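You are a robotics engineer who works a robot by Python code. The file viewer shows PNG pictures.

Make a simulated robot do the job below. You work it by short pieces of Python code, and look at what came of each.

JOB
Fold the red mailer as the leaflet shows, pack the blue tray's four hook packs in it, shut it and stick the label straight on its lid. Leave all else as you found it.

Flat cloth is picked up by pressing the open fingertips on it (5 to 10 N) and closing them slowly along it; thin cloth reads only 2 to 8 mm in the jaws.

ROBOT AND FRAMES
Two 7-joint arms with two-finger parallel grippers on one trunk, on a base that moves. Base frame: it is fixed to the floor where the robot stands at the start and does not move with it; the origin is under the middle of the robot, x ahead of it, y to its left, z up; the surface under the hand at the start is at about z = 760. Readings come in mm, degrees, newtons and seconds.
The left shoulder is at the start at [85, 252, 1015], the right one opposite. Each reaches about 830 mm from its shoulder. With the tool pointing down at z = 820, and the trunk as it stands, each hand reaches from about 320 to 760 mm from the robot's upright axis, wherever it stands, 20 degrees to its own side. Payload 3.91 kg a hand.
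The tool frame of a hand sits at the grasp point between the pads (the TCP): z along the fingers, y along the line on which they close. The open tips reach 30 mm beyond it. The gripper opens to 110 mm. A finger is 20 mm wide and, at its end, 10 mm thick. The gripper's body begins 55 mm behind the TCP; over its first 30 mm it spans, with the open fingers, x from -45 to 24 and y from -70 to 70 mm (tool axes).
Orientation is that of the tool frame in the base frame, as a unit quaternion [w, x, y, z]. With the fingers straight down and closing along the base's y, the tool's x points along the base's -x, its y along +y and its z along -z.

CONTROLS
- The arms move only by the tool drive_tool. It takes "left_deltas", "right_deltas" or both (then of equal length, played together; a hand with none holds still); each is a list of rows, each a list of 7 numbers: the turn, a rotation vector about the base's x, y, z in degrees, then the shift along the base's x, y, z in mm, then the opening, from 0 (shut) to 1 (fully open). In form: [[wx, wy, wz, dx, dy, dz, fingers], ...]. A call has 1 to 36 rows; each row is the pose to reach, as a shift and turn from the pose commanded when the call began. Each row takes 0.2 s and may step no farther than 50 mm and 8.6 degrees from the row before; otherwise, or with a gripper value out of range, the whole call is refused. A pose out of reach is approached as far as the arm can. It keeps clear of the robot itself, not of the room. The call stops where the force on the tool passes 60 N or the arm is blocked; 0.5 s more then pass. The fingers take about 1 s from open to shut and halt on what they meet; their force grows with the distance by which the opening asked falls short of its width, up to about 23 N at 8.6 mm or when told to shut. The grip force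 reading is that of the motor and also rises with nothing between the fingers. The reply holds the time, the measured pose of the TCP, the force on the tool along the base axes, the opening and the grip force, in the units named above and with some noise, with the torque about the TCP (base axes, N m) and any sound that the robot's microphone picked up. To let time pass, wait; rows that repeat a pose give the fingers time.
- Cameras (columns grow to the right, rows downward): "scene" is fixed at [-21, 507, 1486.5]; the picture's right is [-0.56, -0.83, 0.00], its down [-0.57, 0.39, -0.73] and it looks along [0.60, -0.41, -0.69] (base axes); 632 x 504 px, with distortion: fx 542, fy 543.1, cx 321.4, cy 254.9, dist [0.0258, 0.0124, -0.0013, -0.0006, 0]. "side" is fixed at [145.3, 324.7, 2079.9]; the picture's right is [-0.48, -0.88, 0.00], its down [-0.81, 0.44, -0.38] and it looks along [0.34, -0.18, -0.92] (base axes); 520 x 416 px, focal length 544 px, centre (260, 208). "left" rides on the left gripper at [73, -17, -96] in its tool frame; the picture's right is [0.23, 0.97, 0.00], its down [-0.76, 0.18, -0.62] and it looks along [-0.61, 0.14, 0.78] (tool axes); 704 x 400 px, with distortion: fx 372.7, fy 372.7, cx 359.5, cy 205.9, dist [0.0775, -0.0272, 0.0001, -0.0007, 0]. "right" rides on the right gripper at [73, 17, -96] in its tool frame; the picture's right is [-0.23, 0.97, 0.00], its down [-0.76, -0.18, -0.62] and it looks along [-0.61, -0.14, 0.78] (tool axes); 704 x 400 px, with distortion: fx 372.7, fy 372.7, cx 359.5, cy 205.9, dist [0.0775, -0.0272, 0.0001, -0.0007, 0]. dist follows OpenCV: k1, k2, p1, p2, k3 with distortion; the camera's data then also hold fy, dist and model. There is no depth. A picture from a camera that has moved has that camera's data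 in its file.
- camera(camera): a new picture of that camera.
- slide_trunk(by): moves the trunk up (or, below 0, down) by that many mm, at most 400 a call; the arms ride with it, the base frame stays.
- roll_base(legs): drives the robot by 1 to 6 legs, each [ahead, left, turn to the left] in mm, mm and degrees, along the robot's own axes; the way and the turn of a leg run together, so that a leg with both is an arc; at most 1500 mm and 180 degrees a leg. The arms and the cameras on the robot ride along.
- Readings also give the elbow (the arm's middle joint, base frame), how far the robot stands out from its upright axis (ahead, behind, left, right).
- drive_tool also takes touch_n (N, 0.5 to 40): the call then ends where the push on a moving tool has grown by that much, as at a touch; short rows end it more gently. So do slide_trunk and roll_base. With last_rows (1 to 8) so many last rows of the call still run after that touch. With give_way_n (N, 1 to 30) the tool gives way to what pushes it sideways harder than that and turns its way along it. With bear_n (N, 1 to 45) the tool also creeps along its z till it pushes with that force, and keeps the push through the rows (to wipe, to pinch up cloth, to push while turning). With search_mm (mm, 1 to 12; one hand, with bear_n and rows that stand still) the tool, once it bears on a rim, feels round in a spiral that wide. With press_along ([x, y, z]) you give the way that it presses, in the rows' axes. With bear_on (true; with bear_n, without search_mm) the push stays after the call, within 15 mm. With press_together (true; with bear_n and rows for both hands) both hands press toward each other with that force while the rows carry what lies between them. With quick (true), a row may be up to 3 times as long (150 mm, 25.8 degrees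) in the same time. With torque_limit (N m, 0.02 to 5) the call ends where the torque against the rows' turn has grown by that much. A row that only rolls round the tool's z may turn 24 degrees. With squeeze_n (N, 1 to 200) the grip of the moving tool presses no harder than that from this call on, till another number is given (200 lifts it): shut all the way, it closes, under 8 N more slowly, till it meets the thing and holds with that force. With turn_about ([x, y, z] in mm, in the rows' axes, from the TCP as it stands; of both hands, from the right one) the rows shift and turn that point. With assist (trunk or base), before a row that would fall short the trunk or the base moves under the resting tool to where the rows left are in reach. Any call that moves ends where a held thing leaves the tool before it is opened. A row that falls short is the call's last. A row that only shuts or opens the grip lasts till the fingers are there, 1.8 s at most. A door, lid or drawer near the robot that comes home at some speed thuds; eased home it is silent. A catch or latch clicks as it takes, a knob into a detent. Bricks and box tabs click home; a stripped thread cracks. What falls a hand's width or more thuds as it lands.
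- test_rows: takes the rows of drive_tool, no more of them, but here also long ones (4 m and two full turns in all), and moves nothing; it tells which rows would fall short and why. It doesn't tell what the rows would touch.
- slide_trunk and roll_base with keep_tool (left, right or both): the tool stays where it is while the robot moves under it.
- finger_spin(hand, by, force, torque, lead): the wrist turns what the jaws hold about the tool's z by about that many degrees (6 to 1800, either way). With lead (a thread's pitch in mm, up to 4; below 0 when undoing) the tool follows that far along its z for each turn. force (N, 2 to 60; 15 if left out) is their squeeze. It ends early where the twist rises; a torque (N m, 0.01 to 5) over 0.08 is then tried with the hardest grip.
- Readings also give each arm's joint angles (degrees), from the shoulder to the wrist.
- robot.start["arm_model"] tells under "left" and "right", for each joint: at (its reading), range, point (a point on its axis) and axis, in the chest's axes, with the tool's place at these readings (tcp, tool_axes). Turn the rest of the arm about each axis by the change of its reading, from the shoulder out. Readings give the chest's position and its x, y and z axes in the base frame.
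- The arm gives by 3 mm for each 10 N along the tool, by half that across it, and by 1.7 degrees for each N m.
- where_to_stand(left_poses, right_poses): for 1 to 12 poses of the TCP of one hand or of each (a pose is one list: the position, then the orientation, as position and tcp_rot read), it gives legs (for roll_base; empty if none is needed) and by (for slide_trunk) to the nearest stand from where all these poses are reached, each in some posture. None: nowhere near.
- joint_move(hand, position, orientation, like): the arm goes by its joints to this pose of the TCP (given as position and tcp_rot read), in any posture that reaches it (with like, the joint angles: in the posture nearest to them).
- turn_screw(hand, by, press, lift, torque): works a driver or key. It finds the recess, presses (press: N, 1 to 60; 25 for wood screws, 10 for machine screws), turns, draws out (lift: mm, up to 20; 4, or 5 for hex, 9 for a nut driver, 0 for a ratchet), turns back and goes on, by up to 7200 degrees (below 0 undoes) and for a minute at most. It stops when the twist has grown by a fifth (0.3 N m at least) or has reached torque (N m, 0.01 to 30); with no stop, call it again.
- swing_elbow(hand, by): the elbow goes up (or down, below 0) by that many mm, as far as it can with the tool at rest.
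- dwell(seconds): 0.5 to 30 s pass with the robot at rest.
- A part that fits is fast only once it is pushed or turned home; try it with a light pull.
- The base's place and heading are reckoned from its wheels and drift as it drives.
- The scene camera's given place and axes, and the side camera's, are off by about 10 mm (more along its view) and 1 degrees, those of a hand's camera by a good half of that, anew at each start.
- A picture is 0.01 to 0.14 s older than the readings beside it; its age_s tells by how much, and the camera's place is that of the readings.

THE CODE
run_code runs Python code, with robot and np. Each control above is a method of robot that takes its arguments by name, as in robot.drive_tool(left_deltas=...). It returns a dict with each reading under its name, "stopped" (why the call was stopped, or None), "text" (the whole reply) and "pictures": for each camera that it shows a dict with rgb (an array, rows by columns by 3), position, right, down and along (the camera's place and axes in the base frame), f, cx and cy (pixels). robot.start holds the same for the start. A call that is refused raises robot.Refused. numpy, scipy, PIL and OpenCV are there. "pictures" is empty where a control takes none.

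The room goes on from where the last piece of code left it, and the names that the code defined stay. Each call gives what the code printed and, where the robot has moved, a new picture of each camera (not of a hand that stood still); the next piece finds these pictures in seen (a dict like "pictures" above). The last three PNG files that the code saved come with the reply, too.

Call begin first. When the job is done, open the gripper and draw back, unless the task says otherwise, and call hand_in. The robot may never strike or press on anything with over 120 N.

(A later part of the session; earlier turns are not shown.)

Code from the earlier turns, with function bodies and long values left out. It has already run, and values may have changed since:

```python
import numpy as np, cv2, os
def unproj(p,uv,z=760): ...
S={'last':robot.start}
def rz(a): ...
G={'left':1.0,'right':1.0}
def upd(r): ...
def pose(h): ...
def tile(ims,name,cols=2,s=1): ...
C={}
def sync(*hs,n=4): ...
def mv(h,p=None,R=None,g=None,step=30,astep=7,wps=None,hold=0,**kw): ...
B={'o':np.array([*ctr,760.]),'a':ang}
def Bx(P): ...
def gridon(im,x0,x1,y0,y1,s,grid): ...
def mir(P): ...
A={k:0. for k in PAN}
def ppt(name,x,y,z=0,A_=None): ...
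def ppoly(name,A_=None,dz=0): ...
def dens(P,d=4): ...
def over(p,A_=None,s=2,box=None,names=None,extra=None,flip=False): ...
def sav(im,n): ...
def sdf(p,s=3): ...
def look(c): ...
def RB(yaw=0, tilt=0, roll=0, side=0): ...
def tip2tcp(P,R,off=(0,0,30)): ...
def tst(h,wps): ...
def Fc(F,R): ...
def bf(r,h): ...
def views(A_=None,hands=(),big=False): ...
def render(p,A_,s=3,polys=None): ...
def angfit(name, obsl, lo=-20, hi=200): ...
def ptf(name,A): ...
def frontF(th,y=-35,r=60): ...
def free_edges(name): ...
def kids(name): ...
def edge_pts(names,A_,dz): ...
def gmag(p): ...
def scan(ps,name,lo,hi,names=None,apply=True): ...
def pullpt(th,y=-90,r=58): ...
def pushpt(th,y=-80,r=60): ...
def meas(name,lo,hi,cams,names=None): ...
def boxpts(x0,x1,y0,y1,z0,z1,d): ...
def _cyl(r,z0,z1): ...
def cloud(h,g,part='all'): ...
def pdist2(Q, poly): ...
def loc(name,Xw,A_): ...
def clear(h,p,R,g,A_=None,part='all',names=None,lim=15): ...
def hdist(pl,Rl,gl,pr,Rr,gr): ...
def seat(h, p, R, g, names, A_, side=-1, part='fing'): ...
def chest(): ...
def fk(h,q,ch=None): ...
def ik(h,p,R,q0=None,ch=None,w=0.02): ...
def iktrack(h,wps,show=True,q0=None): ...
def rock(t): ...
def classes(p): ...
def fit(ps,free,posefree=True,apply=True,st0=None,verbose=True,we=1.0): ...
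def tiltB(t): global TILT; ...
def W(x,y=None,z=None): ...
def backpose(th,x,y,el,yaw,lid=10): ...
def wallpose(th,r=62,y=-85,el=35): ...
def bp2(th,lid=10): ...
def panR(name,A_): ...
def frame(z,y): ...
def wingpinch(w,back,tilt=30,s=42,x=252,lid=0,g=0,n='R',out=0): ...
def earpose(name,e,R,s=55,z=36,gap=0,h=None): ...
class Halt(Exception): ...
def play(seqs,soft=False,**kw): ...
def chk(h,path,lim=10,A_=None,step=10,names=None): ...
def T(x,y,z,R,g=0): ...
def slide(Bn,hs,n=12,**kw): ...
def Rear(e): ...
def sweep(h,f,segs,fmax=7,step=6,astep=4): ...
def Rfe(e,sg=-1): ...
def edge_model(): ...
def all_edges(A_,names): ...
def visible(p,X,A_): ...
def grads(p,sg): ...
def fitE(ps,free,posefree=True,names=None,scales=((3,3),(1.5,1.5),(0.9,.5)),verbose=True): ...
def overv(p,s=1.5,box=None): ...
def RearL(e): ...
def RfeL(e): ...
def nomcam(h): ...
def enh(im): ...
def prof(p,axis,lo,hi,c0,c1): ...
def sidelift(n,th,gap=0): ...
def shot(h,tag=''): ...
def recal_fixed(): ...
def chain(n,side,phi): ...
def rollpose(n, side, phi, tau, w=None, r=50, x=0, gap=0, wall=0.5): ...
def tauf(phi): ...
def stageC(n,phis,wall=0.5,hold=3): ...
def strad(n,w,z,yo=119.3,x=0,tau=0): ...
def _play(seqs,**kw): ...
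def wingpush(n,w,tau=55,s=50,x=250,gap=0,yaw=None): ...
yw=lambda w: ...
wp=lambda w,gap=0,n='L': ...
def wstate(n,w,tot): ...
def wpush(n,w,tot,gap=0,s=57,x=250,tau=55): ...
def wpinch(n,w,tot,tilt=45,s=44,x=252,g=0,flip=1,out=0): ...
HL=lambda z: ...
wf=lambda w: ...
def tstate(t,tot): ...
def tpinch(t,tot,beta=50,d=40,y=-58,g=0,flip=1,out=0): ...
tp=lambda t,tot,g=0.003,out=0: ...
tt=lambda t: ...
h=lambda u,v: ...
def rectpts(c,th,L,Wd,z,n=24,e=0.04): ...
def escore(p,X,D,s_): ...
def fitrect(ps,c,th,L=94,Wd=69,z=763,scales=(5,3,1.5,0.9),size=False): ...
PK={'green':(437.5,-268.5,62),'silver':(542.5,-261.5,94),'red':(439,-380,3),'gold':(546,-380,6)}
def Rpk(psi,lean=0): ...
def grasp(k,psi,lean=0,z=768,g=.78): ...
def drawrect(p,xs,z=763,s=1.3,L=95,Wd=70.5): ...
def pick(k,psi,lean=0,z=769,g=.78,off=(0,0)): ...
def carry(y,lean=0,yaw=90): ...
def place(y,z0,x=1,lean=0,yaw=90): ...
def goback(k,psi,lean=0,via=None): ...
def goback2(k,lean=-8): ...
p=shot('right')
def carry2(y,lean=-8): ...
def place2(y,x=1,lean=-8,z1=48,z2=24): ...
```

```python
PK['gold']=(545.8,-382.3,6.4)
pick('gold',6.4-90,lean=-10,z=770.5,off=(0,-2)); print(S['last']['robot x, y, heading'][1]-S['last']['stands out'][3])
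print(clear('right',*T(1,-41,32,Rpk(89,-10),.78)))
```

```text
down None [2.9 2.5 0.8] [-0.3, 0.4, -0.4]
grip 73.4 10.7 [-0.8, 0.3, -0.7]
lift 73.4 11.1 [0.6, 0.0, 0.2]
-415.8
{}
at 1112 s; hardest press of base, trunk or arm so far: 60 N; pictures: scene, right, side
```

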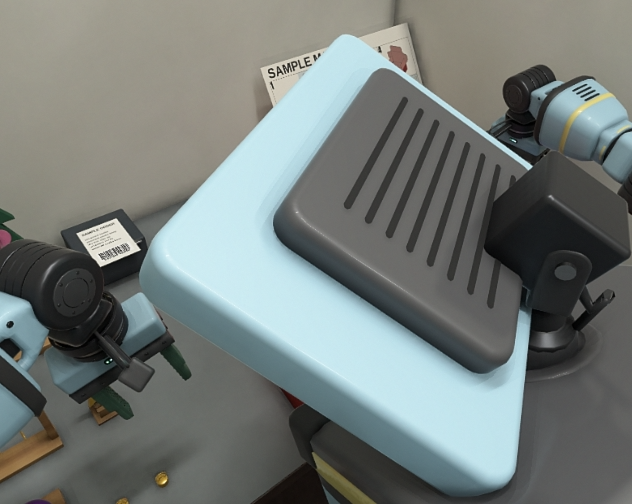

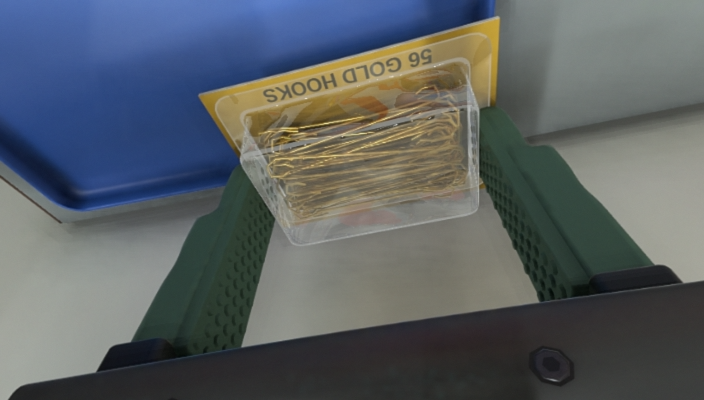

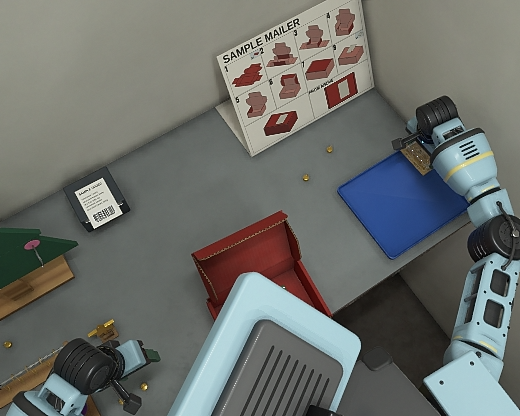

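```python
carry2(-41,lean=-10); place2(-41,x=2,lean=-10,z1=44)
```

```text
clear {}
  q [ 117.   61.  -72.   73.   73. -102.   93.] err 0.0 elbow [ 229. -297. 1031.] wrist [ 532. -267. 1087.]
  q [114.  74. -70. 114.  83. -98.  68.] err 0.0 elbow [ 161. -333. 1035.] wrist [ 411. -163. 1097.]
  q [113.  74. -68. 129.  97. -91.  -4.] err 0.0 elbow [ 159. -334. 1034.] wrist [ 354. -103. 1097.]
  q [114.  62. -68. 132.  99. -93. -18.] err 0.0 elbow [ 224. -300. 1025.] wrist [ 350.  -28. 1097.]
  q [118.  35. -74. 126.  94. -93.   2.] err 0.0 elbow [ 330. -187. 1023.] wrist [ 353.  112. 1097.]
  q [116.  39. -74. 125.  92. -92.  -3.] err 0.0 elbow [ 318. -206. 1015.] wrist [ 371.   91. 1082.]
STOP stopped in row 9 (right hand): the force on the tool changed by as much as was asked; the commanded pose now lies on the row's line, as far along as the tool got
EXTRA {'stopped in row 9 (right hand)': "the force on the tool changed by as much as was asked; the commanded pose now lies on the row's line, as far along as the tool got"}
touch True [  1.9 -42.1  33.5] [0.2 0.2 0.8]
open 85.7 [0.3 0.7 0. ] None
[ 0.5 -1.1  1. ] None
at 1143 s; hardest press of base, trunk or arm so far: 60 N; pictures: scene, right, side
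```

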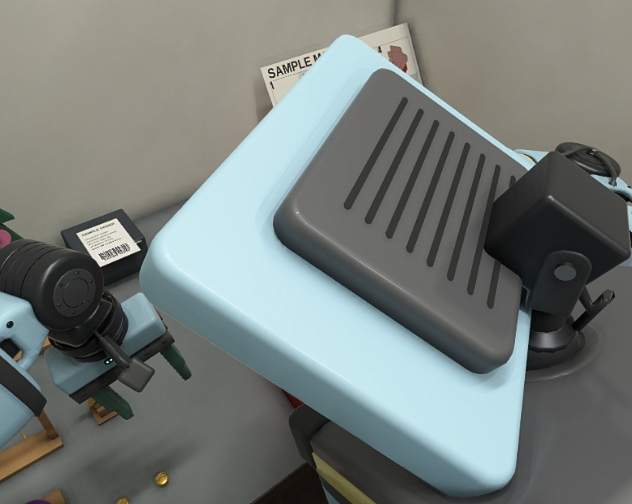

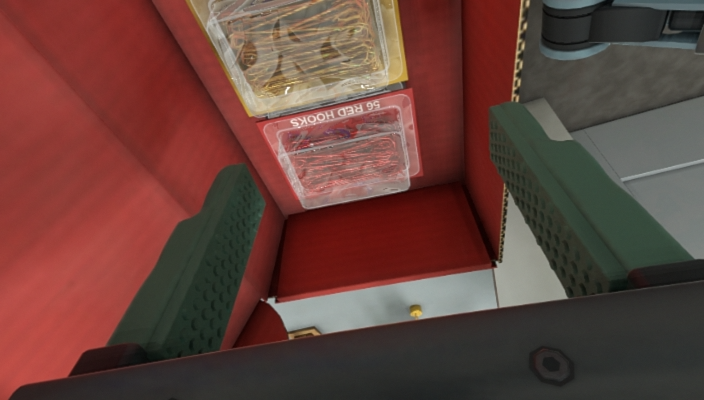

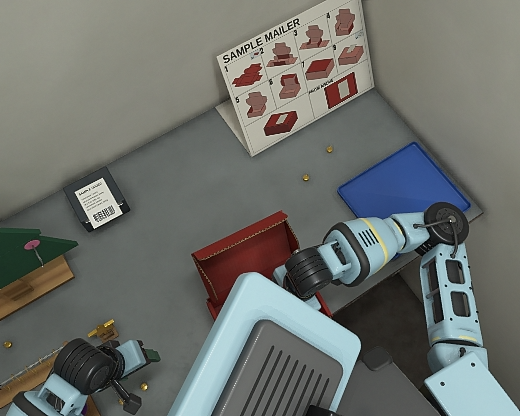

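```python
R_=C['right'][1]
path=[T(-35,-60,150,R_,.5),T(0,-210,190,RB(45,side=10),.3),T(20,-230,190,RB(0,side=20),.3)]
chk('right',path); mv('right',wps=path,step=30,chunk=8,hold=1,squeeze_n=200); sync('right')
path=[T(10,280,190,RB(0,side=-20),.3)]; chk('left',path); mv('left',wps=path,step=30,hold=1); sync('left')
r=upd(robot.roll_base(legs=[[-55,-50,0]])); sync('left'); sync('right'); print(r['robot x, y, heading'],r['stopped'],r['stands out'])
mv('left',*T(-75,170,170,RB(0,side=-20),1),step=30,hold=2); mv('right',*T(-75,-170,170,RB(0,side=20),1),step=30,hold=3,chunk=8); sync('left'); sync('right')
ps=[shot('left'),shot('right')]
fitE(ps,['front','back','lid','wingL','wingR']); 
tile([overv(ps[0],1.3),overv(ps[1],1.3)],'a.png',2,1)
```

```text
clear {}
clear {}
[-97.9, 182.0, 0.5] None [494.0, 314.0, 597.0, 629.0]
fitE 475 o [380.8 170.  760. ] a -1.0 {'front': 86.8, 'back': 84.0, 'lid': -17.6, 'wingL': 97.5, 'wingR': 94.8}
at 1164 s; hardest press of base, trunk or arm so far: 60 N; pictures: scene, right, left, side, a.png
```

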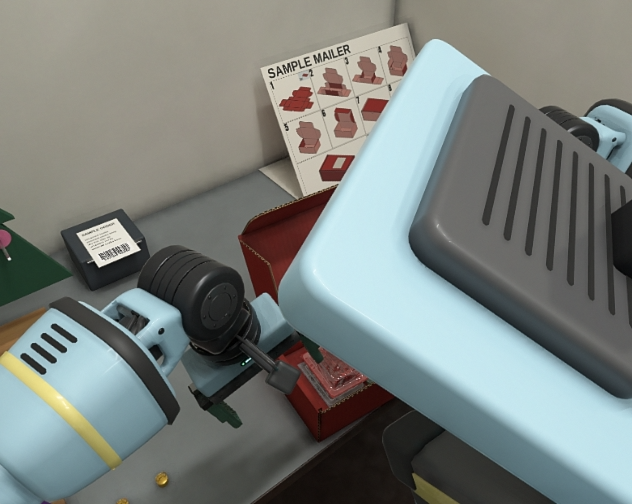

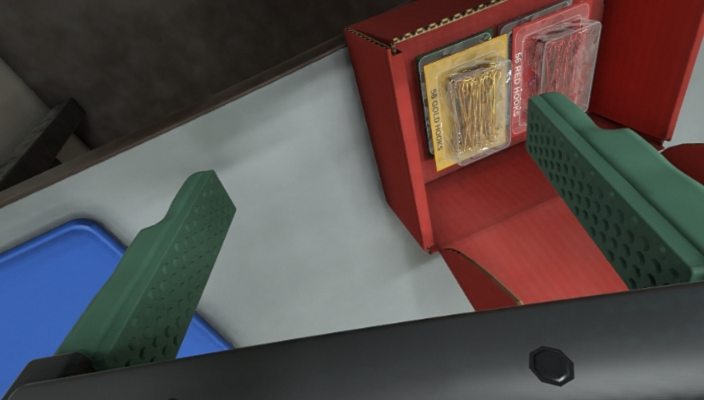

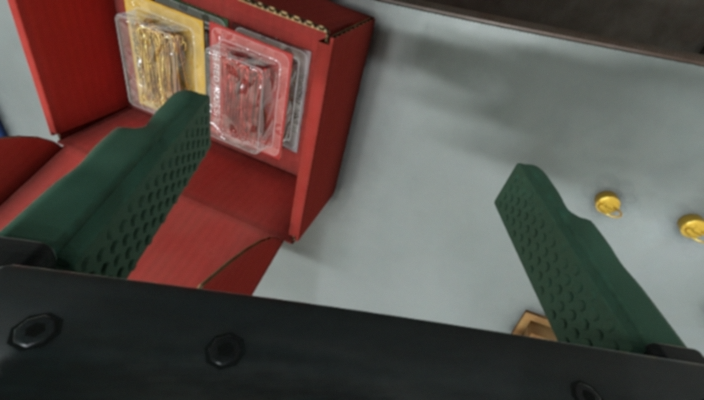

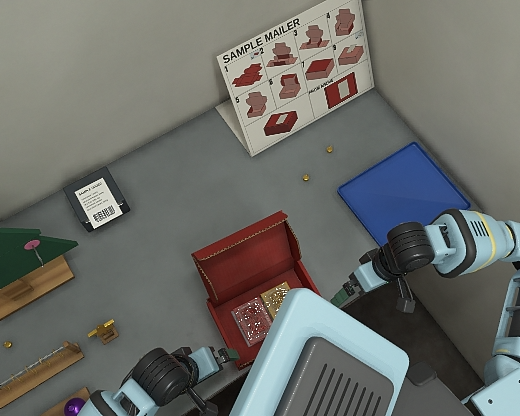

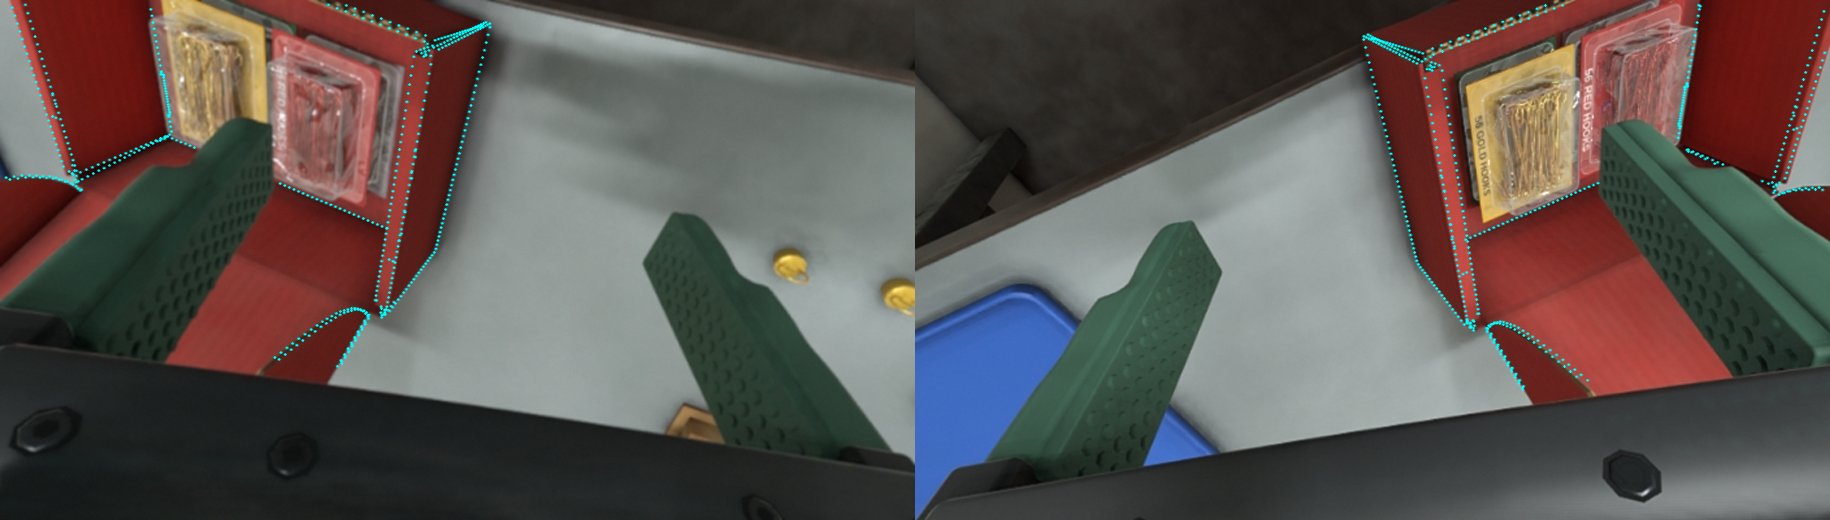

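```python
A.update(wingL=100,wingR=93.5,lid=-18.5,back=84.5)
RH=Rpk(B['a']-90,-26)
def HS(dz,y=122.5,g=.88): return T(0,y,80-(y-118.9)*np.tan(np.radians(26))+dz,RH,g)
def cstate(tot,t=None):
    b=float(np.interp(tot,[65,100],[84.5,89.5])); return {**A,'back':b,'lid':tot-b,'tuck':A['tuck'] if t is None else t}
for tot in (65,90,110,130,150,170,180): print(tot,clear('left',*HS(0),A_=cstate(tot,59 if tot<150 else 95)))
def lpush(tot,r=138,y=-15,gap=0,tilt=0):
    A_=cstate(tot); R=RB(0,tilt,side=8)
    p=tip2tcp(W(ppt('lid',157.5+r,y,-1.2,A_)),R,(10,0,30))
    p=seat('right',p-panR('lid',A_)[:,2]*8,R,0,['lid'],A_)
    return p-gap*panR('lid',A_)[:,2],R,0
for tot in (66,80,95,110,130,150,162):
    q=lpush(tot); print(tot,Bx(q[0]+q[1][:,2]*30).round(0),clear('right',*q,A_=cstate(tot)),hdist(*HS(0),*q))
pathL=[T(-20,190,150,Rpk(-45,-15),.88),HS(40),HS(8)]
chk('left',pathL); iktrack('left',pathL)
q0=lpush(66,gap=12); pathR=[T(40,-190,260,RB(0,side=15),0),T(170,-160,250,RB(0,side=10),0),(q0[0]+[5,-60,15],q0[1],0),q0]
chk('right',pathR); iktrack('right',pathR+[lpush(t) for t in (110,162)])
```

```text
65 {'feL': 4.2, 'beL': 2.9, 'sideL': 1.1, 'spL': 0.6, 'inL': 4.4}
90 {'feL': 4.2, 'beL': 4.2, 'sideL': 1.1, 'spL': 0.6, 'inL': 4.4, 'wingL': 10.4}
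110 {'lid': 12.3, 'feL': 4.2, 'beL': 4.5, 'sideL': 1.1, 'spL': 0.6, 'inL': 4.4, 'wingL': 8.5}
130 {'lid': 12.3, 'feL': 4.2, 'beL': 4.5, 'sideL': 1.1, 'spL': 0.6, 'inL': 4.4, 'wingL': 7.7}
150 {'lid': 9.2, 'feL': 4.2, 'beL': 4.5, 'sideL': 1.1, 'spL': 0.6, 'inL': 4.4, 'wingL': 6.7}
170 {'lid': 6.5, 'feL': 4.2, 'beL': 4.5, 'sideL': 1.1, 'spL': 0.6, 'inL': 4.4, 'wingL': 5.4}
180 {'lid': 6.6, 'feL': 4.2, 'beL': 4.5, 'sideL': 1.1, 'spL': 0.6, 'inL': 4.4, 'wingL': 5.9}
66 [159. -15. 203.] {'lid': 0.0, 'tuck': 0.0} 146.3
80 [121. -15. 215.] {'lid': 0.0, 'tuck': 0.4} 138.2
95 [ 79. -15. 218.] {'lid': 0.0, 'tuck': 2.1} 129.2
110 [ 44. -15. 210.] {'lid': 0.0, 'tuck': 6.5} 118.8
130 [  2. -15. 187.] {'lid': 0.0, 'tuck': 11.1} 109.6
150 [-29. -15. 151.] {'lid': 0.0, 'tuck': 13.6} 102.3
162 [-41. -15. 125.] {'lid': 0.0, 'tuck': 14.3} 90.9
clear {'sideL': (8.3, 18), 'spL': (7.8, 18)}
  q [135.  53. -89. 124.  95. -81.  27.] err 0.0 elbow [ 198.  681. 1093.] wrist [ 324.  401. 1122.]
  q [124.  46. -85. 112. 104. -71. -27.] err 0.0 elbow [ 230.  655. 1049.] wrist [ 385.  389. 1076.]
  q [121.  46. -87. 112. 101. -68. -28.] err 0.0 elbow [ 229.  655. 1035.] wrist [ 385.  389. 1044.]
clear {}
  q [ 130.   44.  -67.   96.  107. -105.   59.] err 0.0 elbow [ 237. -283. 1088.] wrist [ 416.  -78. 1232.]
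  q [ 134.   22.  -74.   55.   96. -106.   38.] err 0.0 elbow [ 294. -167. 1114.] wrist [ 547.  -31. 1227.]
  q [ 132.   11.  -77.   50.   93. -102.   42.] err 0.0 elbow [ 309. -103. 1103.] wrist [ 555.   61. 1191.]
  q [131.   3. -78.  45.  92. -99.  45.] err 0.0 elbow [ 311.  -59. 1099.] wrist [ 550.  121. 1176.]
  q [ 130.   18.  -74.   88.   98. -100.   73.] err 0.0 elbow [ 305. -144. 1091.] wrist [ 423.  124. 1188.]
  q [122.  24. -78. 111.  93. -93.  89.] err 0.0 elbow [ 299. -175. 1043.] wrist [ 339.  125. 1103.]
at 1164 s; hardest press of base, trunk or arm so far: 60 N; pictures: none, as the robot has not moved
```

```python
mv('left',wps=pathL,step=25,hold=2); sync('left')
r=mv('left',*HS(-6),step=1.5,touch_n=3); p,R_=pose('left'); print(Bx(p+R_[:,2]*30).round(1),bf(r,'left'),r['left_wrist_torque']); sync('left')
r=mv('left',C['left'][0]-[0,0,5],C['left'][1],G['left'],step=1.5,hold=3); p,R_=pose('left'); print(Bx(p+R_[:,2]*30).round(1),bf(r,'left'),r['left_wrist_torque'])
mv('right',wps=pathR[:3],step=30,chunk=6,hold=1); sync('right'); r=mv('right',*q0,step=15,hold=2); print(bf(r,'right'),bf(r,'left'))
```

```text
STOP stopped in row 7 (left hand): the force on the tool changed by as much as was asked; the commanded pose now lies on the row's line, as far along as the tool got
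EXTRA {'stopped in row 7 (left hand)': "the force on the tool changed by as much as was asked; the commanded pose now lies on the row's line, as far along as the tool got"}
[ -1.5 122.4  79. ] [1.5 0.3 0.4] [0.01, 0.01, -0.04]
[ -1.4 122.4  78.7] [-0.7  1.1  8.6] [-0.13, 0.23, -0.04]
[ 0.1  0.4 -0.1] [-0.   0.5  7.8]
at 1183 s; hardest press of base, trunk or arm so far: 60 N; pictures: scene, right, left, side
```

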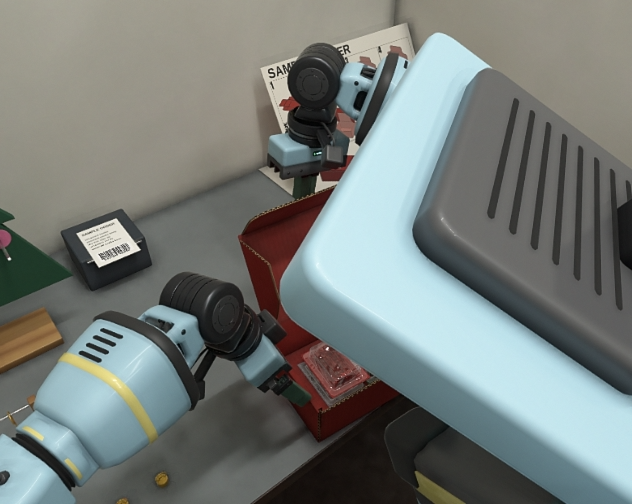

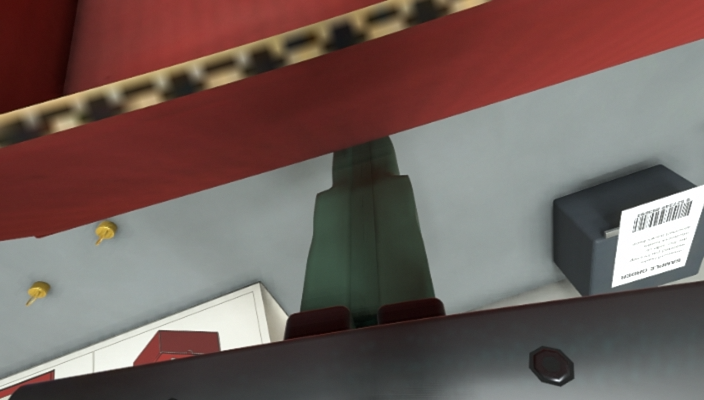

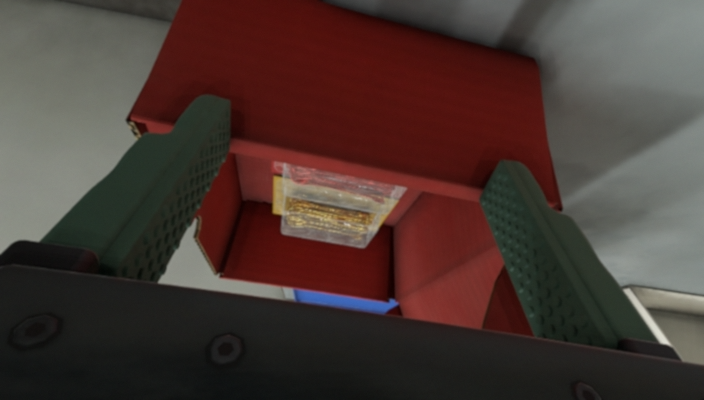

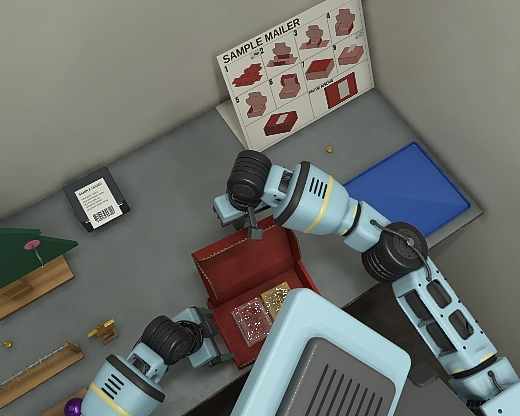

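```python
r=mv('left',C['left'][0]-[0,0,3.5],C['left'][1],G['left'],step=1.5,hold=3); p,R_=pose('left'); print(Bx(p+R_[:,2]*30).round(1),bf(r,'left'),r['left_wrist_torque'])
sweep('right',lpush,([66,74,82,90],[98,106,114],[122,130]),step=10,astep=4,fmax=6)
A.update(cstate(130)); ps=[shot('left'),shot('right'),shot('side'),shot('scene')]; fitE(ps[:2],['back','lid','tuck'],posefree=False)
tile([overv(ps[0],1.3),overv(ps[1],1.3)],'a.png',2,1)
```

```text
[ -0.9 122.4  79. ] [-0.8  0.8 14.1] [-0.24, 0.3, -0.03]
90 F [ 0.2 -0.1 -1. ] other [-0.9  0.7 14.5] Tz -0.01 out 371.0
114 F [ 1.5 -0.2  0.1] other [-0.5  1.4 12.9] Tz -0.04 out 391.0
130 F [1.2 0.6 1.4] other [-1.   0.8 13.4] Tz -0.04 out 406.0
fitE 230 o [380.8 170.  760. ] a -1.0 {'back': 91.0, 'lid': 37.2, 'tuck': 54.2}
at 1193 s; hardest press of base, trunk or arm so far: 60 N; pictures: scene, right, side, a.png
```

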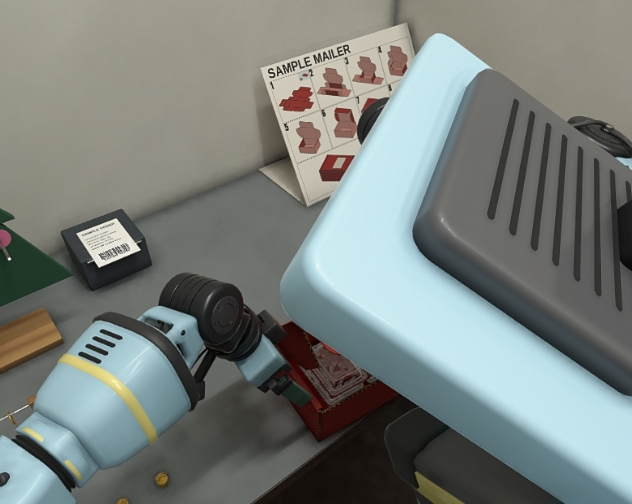

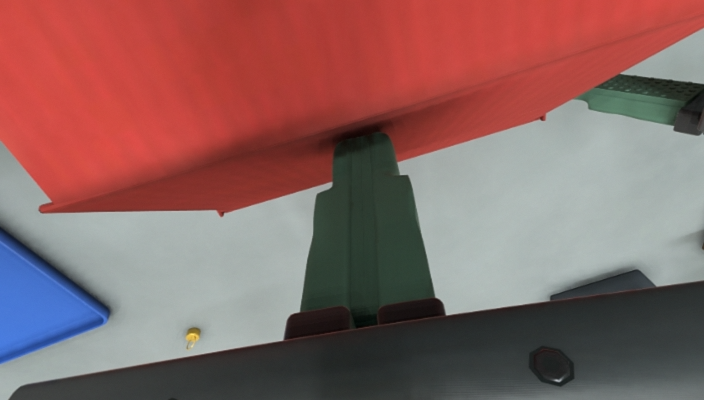

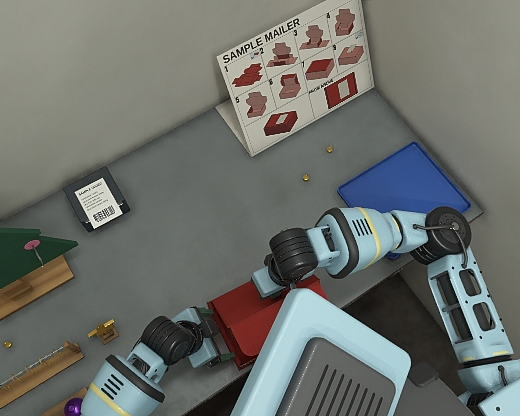

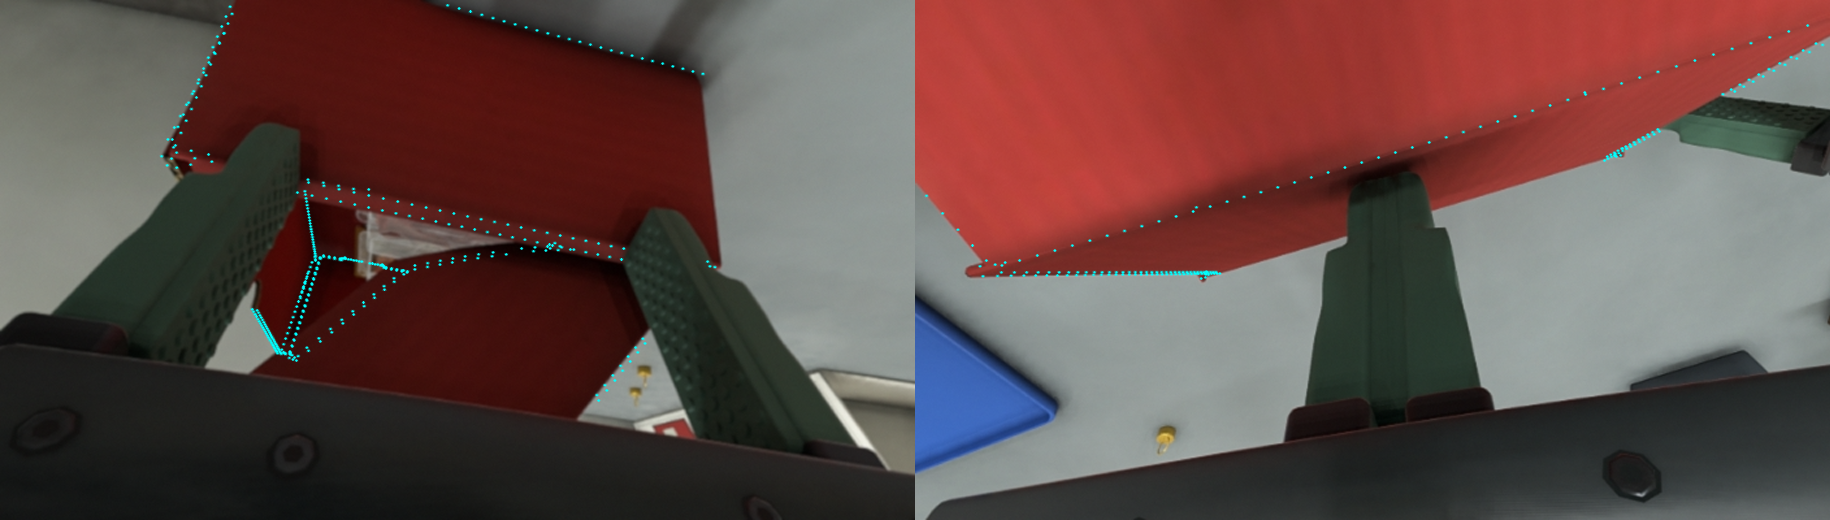

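```python
A.update(tuck=58)
sweep('right',lpush,([138,146],[154,163]),step=8,astep=4,fmax=6)
A.update(cstate(162)); ps=[shot('left'),shot('right')]; a1=overv(ps[0],1.3); a2=overv(ps[1],1.3)
mv('right',wps=[lpush(t) for t in (154,146,138,130,122,116)],step=10,hold=2); 
q=lpush(116); mv('right',q[0]+[0,0,45],q[1],0,step=15,hold=2); sync('right')
A.update(cstate(123)); ps=[shot('left'),shot('right'),shot('side')]; fitE(ps,['back','lid','tuck'],posefree=False)
tile([a1,a2,overv(ps[0],1.3),overv(ps[1],1.3)],'a.png',2,1)
```

```text
146 F [1.2 1.2 0.9] other [-1.3  1.  13.7] Tz -0.05 out 413.0
163 F [ 1.2 -1.3  1.2] other [-0.7  0.7 13.3] Tz -0.02 out 417.0
fitE 251 o [380.8 170.  760. ] a -1.0 {'back': 88.8, 'lid': 40.7, 'tuck': 53.5}
at 1204 s; hardest press of base, trunk or arm so far: 60 N; pictures: scene, right, side, a.png
```

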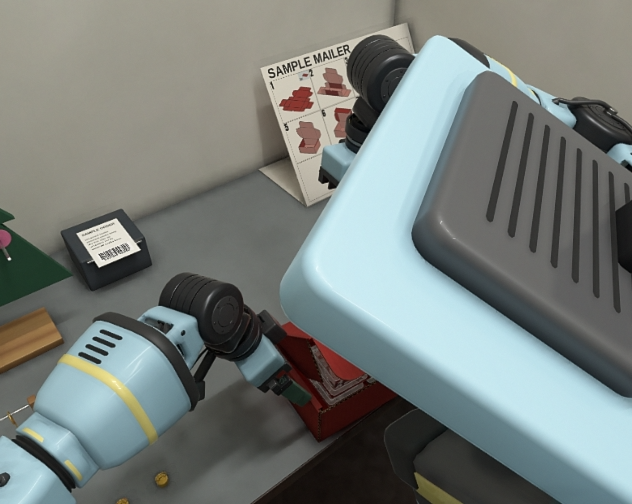

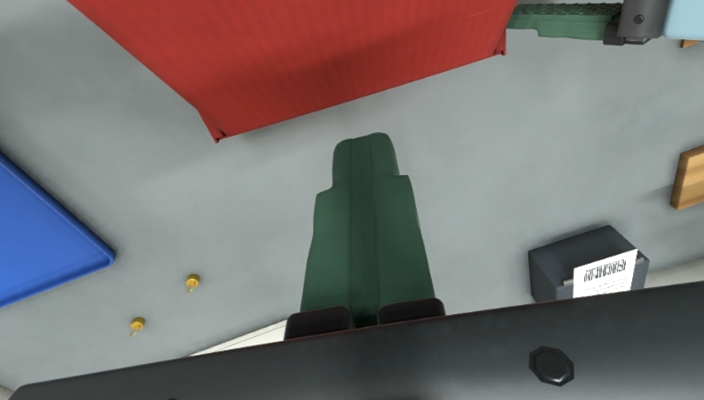

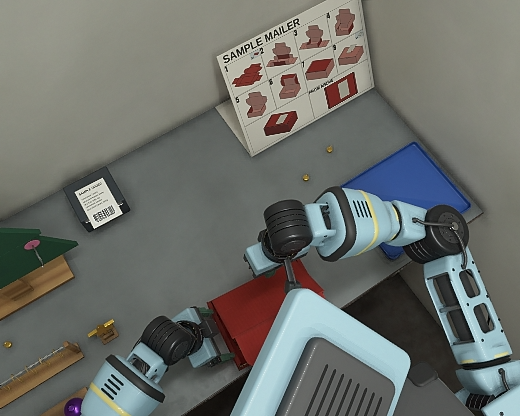

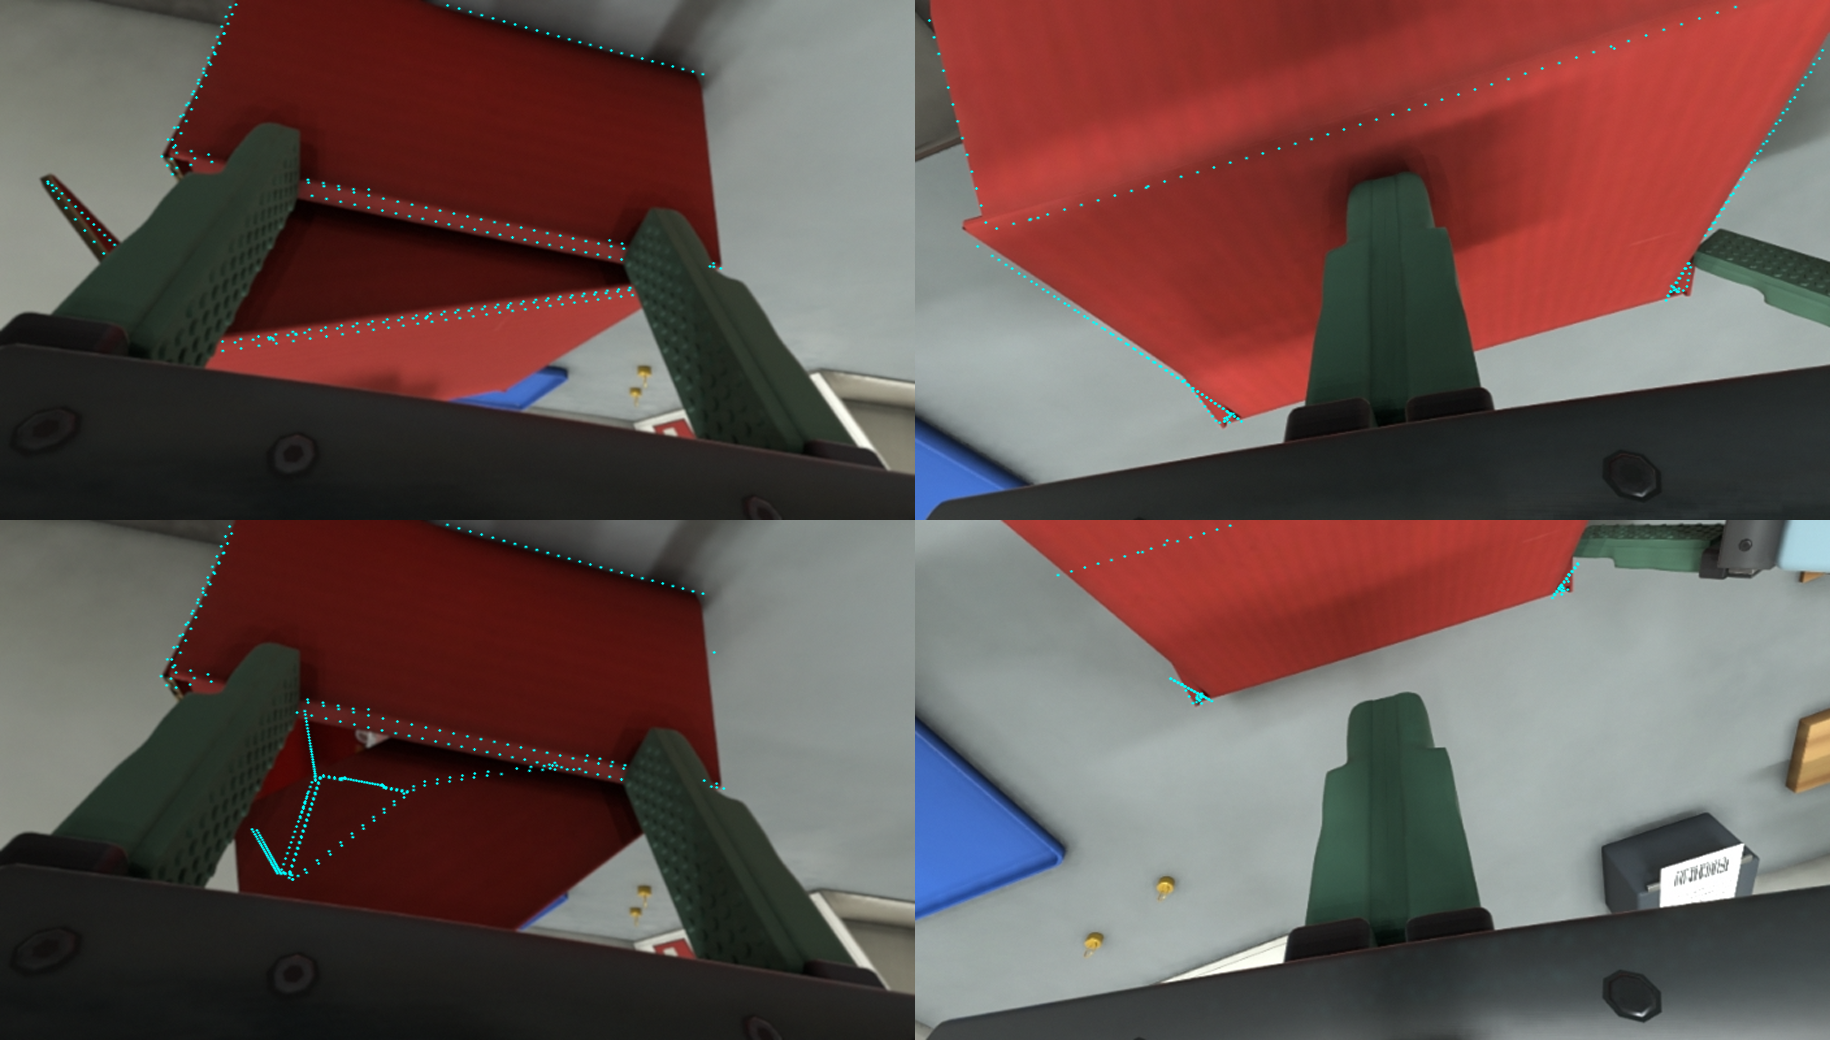

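```python
Rv=Rpk(B['a']+90,-15)
path=[T(20,-120,270,RB(30,side=8),.6),T(-10,-200,170,Rv,1)]
A.update(cstate(135)); chk('right',path); iktrack('right',path)
mv('right',wps=path,step=30,hold=3,chunk=6); sync('right')
ps=[shot('left'),shot('right'),shot('side')]
best=[]
for t0 in (128,134,140,146):
    A.update(cstate(t0,56)); print(t0,end=' '); fitE(ps,['back','lid','tuck','front'],posefree=False)
A.update(cstate(138,56)); fitE(ps,['back','lid','tuck','front','wingL','wingR'])
tile([overv(ps[0],1.3),overv(ps[1],1.3)],'a.png',2,1)
```

```text
clear {}
  q [ 130.   30.  -64.   93.  105. -114.   41.] err 0.0 elbow [ 282. -211. 1096.] wrist [ 413.   23. 1248.]
  q [ 110.   52.  -57.  115.  100. -101.  -25.] err 0.0 elbow [ 206. -317. 1014.] wrist [ 366.  -87. 1142.]
128 fitE 460 o [380.8 170.  760. ] a -1.0 {'back': 95.2, 'lid': 41.6, 'tuck': 62.1, 'front': 84.5}
134 fitE 467 o [380.8 170.  760. ] a -1.0 {'back': 93.2, 'lid': 43.9, 'tuck': 60.0, 'front': 84.5}
140 fitE 463 o [380.8 170.  760. ] a -1.0 {'back': 91.5, 'lid': 46.7, 'tuck': 57.0, 'front': 84.5}
146 fitE 467 o [380.8 170.  760. ] a -1.0 {'back': 93.2, 'lid': 44.0, 'tuck': 60.0, 'front': 84.5}
fitE 530 o [377.2 171.2 760. ] a -0.8 {'back': 89.5, 'lid': 49.0, 'tuck': 57.0, 'front': 87.0, 'wingL': 93.8, 'wingR': 90.0}
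at 1210 s; hardest press of base, trunk or arm so far: 60 N; pictures: scene, right, side, a.png
```

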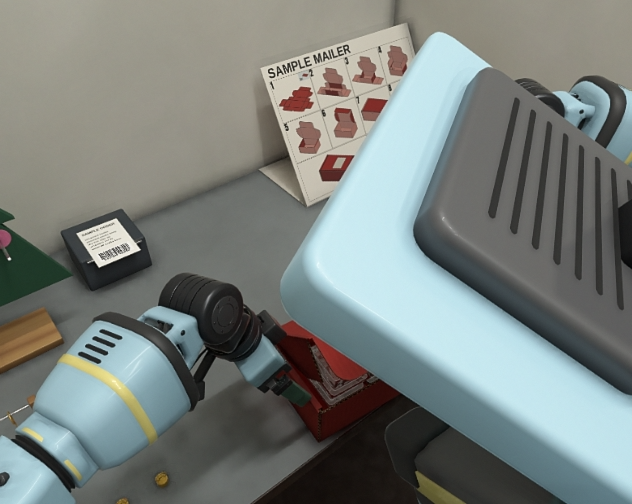

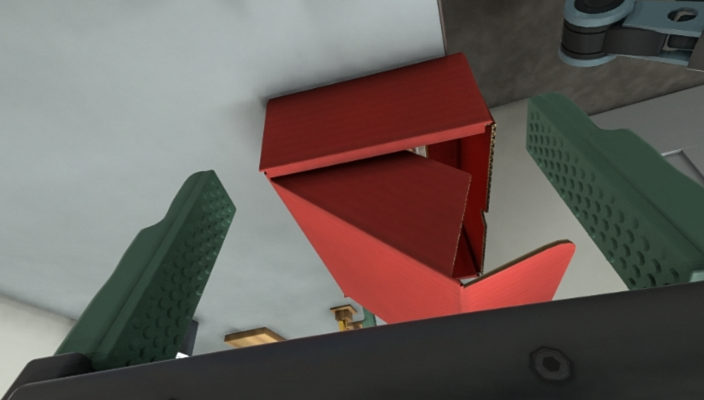

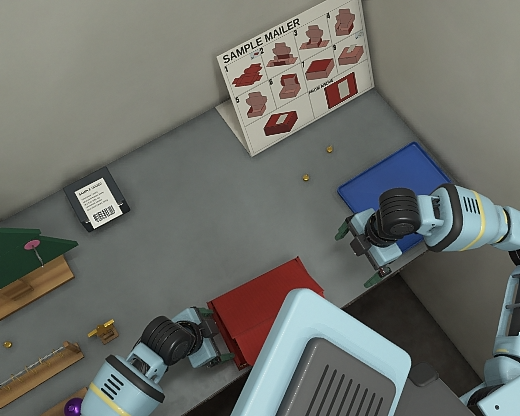

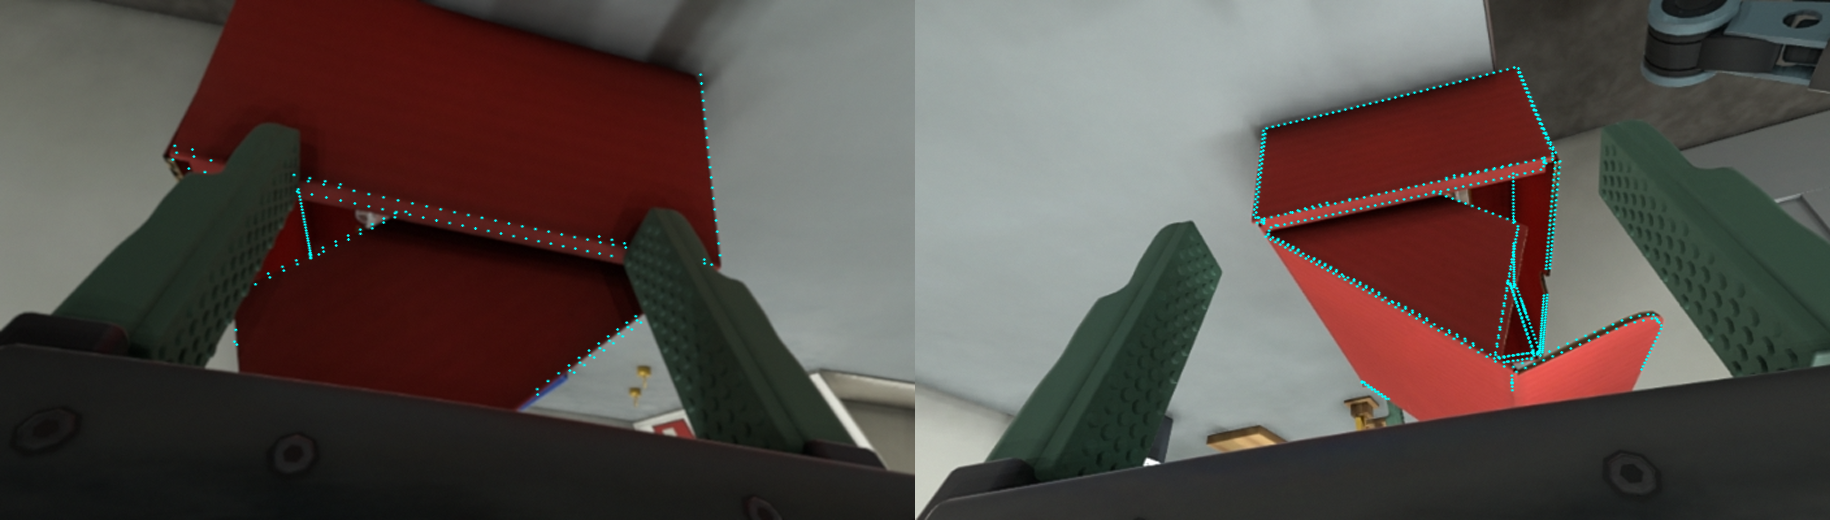

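```python
A.update(wingL=98,wingR=92)
def vstate(tot,t,b): return {**A,'back':b,'lid':tot-b,'tuck':t}
def vpose(tot,t,b,dA=42,dB=42,y=-20,up=0,extra=0):
    A_=vstate(tot,t,b); PA=W(ppt('lid',310.5-dA,y,-1.2,A_)); PB=W(ppt('tuck',310.5+dB,y,-1.2,A_))
    u=PB-PA; w=np.linalg.norm(u); u/=w; ey=rz(B['a'])@np.array([0,1,0.]); z=np.cross(-ey,u); 
    if z[2]>0: z=-z
    R=frame(z,u); PB=PB+u*extra
    return tip2tcp((PA+PB)/2,R)-up*z,R,(w+extra)/110
VP=[(138.5,57,89.5),(140,66,89),(142,76,88),(144,86,86.5),(146,94,85.5),(148,99,85),(151,99.5,85),(154,99.5,85),(157,99.5,85),(160,99,85)]
for a in VP:
    q=vpose(*a); A_=vstate(*a); print(a,'tip',ppt('tuck',383,0,-1.2,A_).round(1),'w',round(q[2]*110,1),'z',q[1][:,2].round(2),'camy',round(Bx(q[0]+q[1]@[73,17,-96])[1]),clear('right',*q,A_=A_,lim=10),hdist(*C['left'],G['left'],*q))
q0=vpose(*VP[0],up=12); path=[T(-10,-150,235,Rpk(B['a']+90,0),.75),vpose(*VP[0],up=50),q0]
chk('right',path); iktrack('right',path+[vpose(*VP[5]),vpose(*VP[-1])]); _=tst('right',path+[vpose(*VP[5]),vpose(*VP[-1])])
```

```text
(138.5, 57, 89.5) tip [-105.6    0.   163.4] w 75.0 z [-0.22  0.   -0.97] camy -93 {'lid': 0.0, 'tuck': 0.0} 111.5
(140, 66, 89) tip [-103.     0.   147.8] w 71.8 z [-0.12  0.   -0.99] camy -93 {'lid': 0.0, 'tuck': 0.0} 112.7
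(142, 76, 88) tip [-97.2   0.  130.7] w 67.7 z [-0.  0. -1.] camy -93 {'lid': 0.0, 'tuck': 0.0} 113.4
(144, 86, 86.5) tip [-88.    0.  115.2] w 63.1 z [ 0.12 -0.   -0.99] camy -93 {'lid': 0.0, 'tuck': 0.0} 108.9
(146, 94, 85.5) tip [-79.4   0.  103.3] w 59.0 z [ 0.22 -0.   -0.97] camy -93 {'lid': 0.0, 'tuck': 0.0} 104.9
(148, 99, 85) tip [-73.8   0.   94.7] w 56.4 z [ 0.3  -0.   -0.95] camy -93 {'lid': 0.0, 'tuck': 0.0} 102.1
(151, 99.5, 85) tip [-73.8   0.   86.1] w 56.1 z [ 0.35 -0.   -0.94] camy -93 {'lid': 0.0, 'tuck': 0.0} 99.6
(154, 99.5, 85) tip [-73.9   0.   77.8] w 56.1 z [ 0.4  -0.01 -0.92] camy -93 {'lid': 0.0, 'tuck': 0.0} 97.8
(157, 99.5, 85) tip [-73.5   0.   69.5] w 56.1 z [ 0.45 -0.01 -0.89] camy -93 {'lid': 0.0, 'tuck': 0.0} 96.3
(160, 99, 85) tip [-73.4   0.   61.3] w 56.4 z [ 0.49 -0.01 -0.87] camy -93 {'front': 9.2, 'lid': 0.0, 'tuck': 0.0} 95.1
clear {}
  q [ 136.   38.  -78.  107.  107. -106.  -16.] err 0.0 elbow [ 254. -251. 1122.] wrist [ 365.   21. 1215.]
  q [ 133.   16.  -80.   91.  114. -105.   -9.] err 0.0 elbow [ 303. -134. 1115.] wrist [ 398.  151. 1186.]
  q [ 130.   17.  -82.   95.  111. -101.   -7.] err 0.0 elbow [ 305. -141. 1096.] wrist [ 389.  151. 1149.]
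  q [131.  20. -89. 120.  82. -93.  11.] err 0.0 elbow [ 301. -155. 1099.] wrist [ 276.  153. 1101.]
  q [130.  18. -95. 129.  66. -95.  22.] err 0.0 elbow [ 305. -143. 1088.] wrist [ 226.  153. 1057.]
every row is in reach
at 1210 s; hardest press of base, trunk or arm so far: 60 N; pictures: scene, side
```

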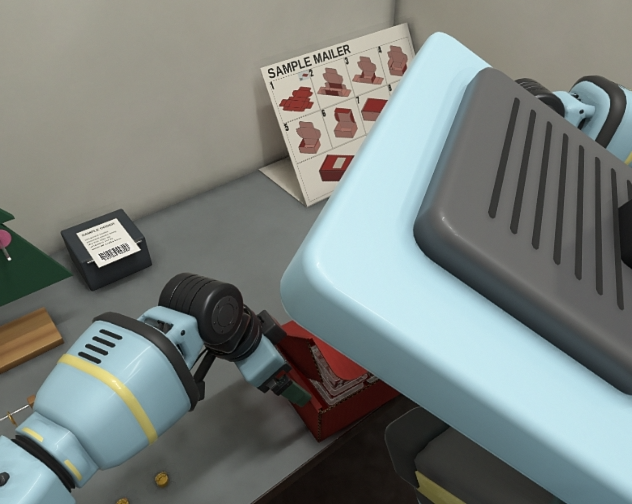

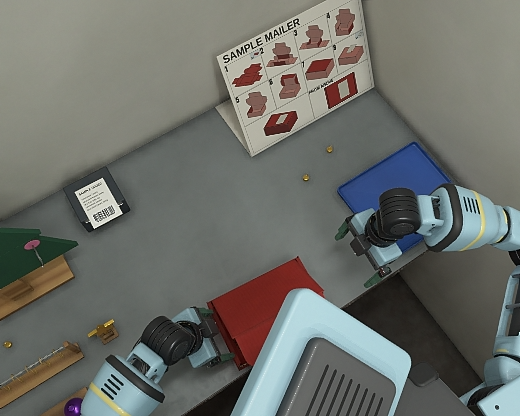

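```python
mv('right',wps=path[:2],step=30,hold=1,chunk=6); sync('right'); mv('right',*q0,step=12,hold=2); sync('right')
r=mv('right',*vpose(*VP[0]),step=4,hold=2); print(bf(r,'right'))
Wd=[None,71.5,67.0,62.2,58.0,54.7]
for a,w in list(zip(VP,Wd))[1:6]:
    q=vpose(*a); r=play({'right':[(q[0],q[1],w/110)]*3},soft=True); print(a,'F',bf(r,'right'),'w',r['right_width'],'gf',r['right_finger_force'],'L',bf(r,'left'),r['stopped'])
    if r['stopped'] or np.linalg.norm(r['right_force'])>10: break
A.update(vstate(*a)); ps=[shot('left'),shot('right')]; fitE(ps,['back','lid','tuck','front'],posefree=False); print(ppt('tuck',383,0,-1.2).round(1),ppt('front',-156,0,1.2).round(1))
tile([overv(ps[0],1.3),overv(ps[1],1.3)],'a.png',2,1)
```

```text
[ 0.7  0.2 -0.5]
(140, 66, 89) F [-0.3  0.3  0.5] w 71.3 gf 0.1 L [-0.2  0.5 14.1] None
(142, 76, 88) F [-1.7 -1.1  1. ] w 67.5 gf 1.0 L [ 0.3  0.3 13.5] None
(144, 86, 86.5) F [-3.1 -0.   1.9] w 62.6 gf 1.1 L [ 0.7  0.4 12.7] None
(146, 94, 85.5) F [-3.4  0.5  1.5] w 58.2 gf 1.3 L [ 0.3  0.4 13. ] None
(148, 99, 85) F [-3.9 -1.4  2.4] w 54.9 gf 2.4 L [ 1.4  1.2 12.3] None
fitE 111 o [377.2 171.2 760. ] a -0.8 {'back': 84.8, 'lid': 67.8, 'tuck': 94.5, 'front': 88.0}
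[-79.4   0.   84.2] [-80.    0.   78.7]
at 1224 s; hardest press of base, trunk or arm so far: 60 N; pictures: scene, right, side, a.png
```

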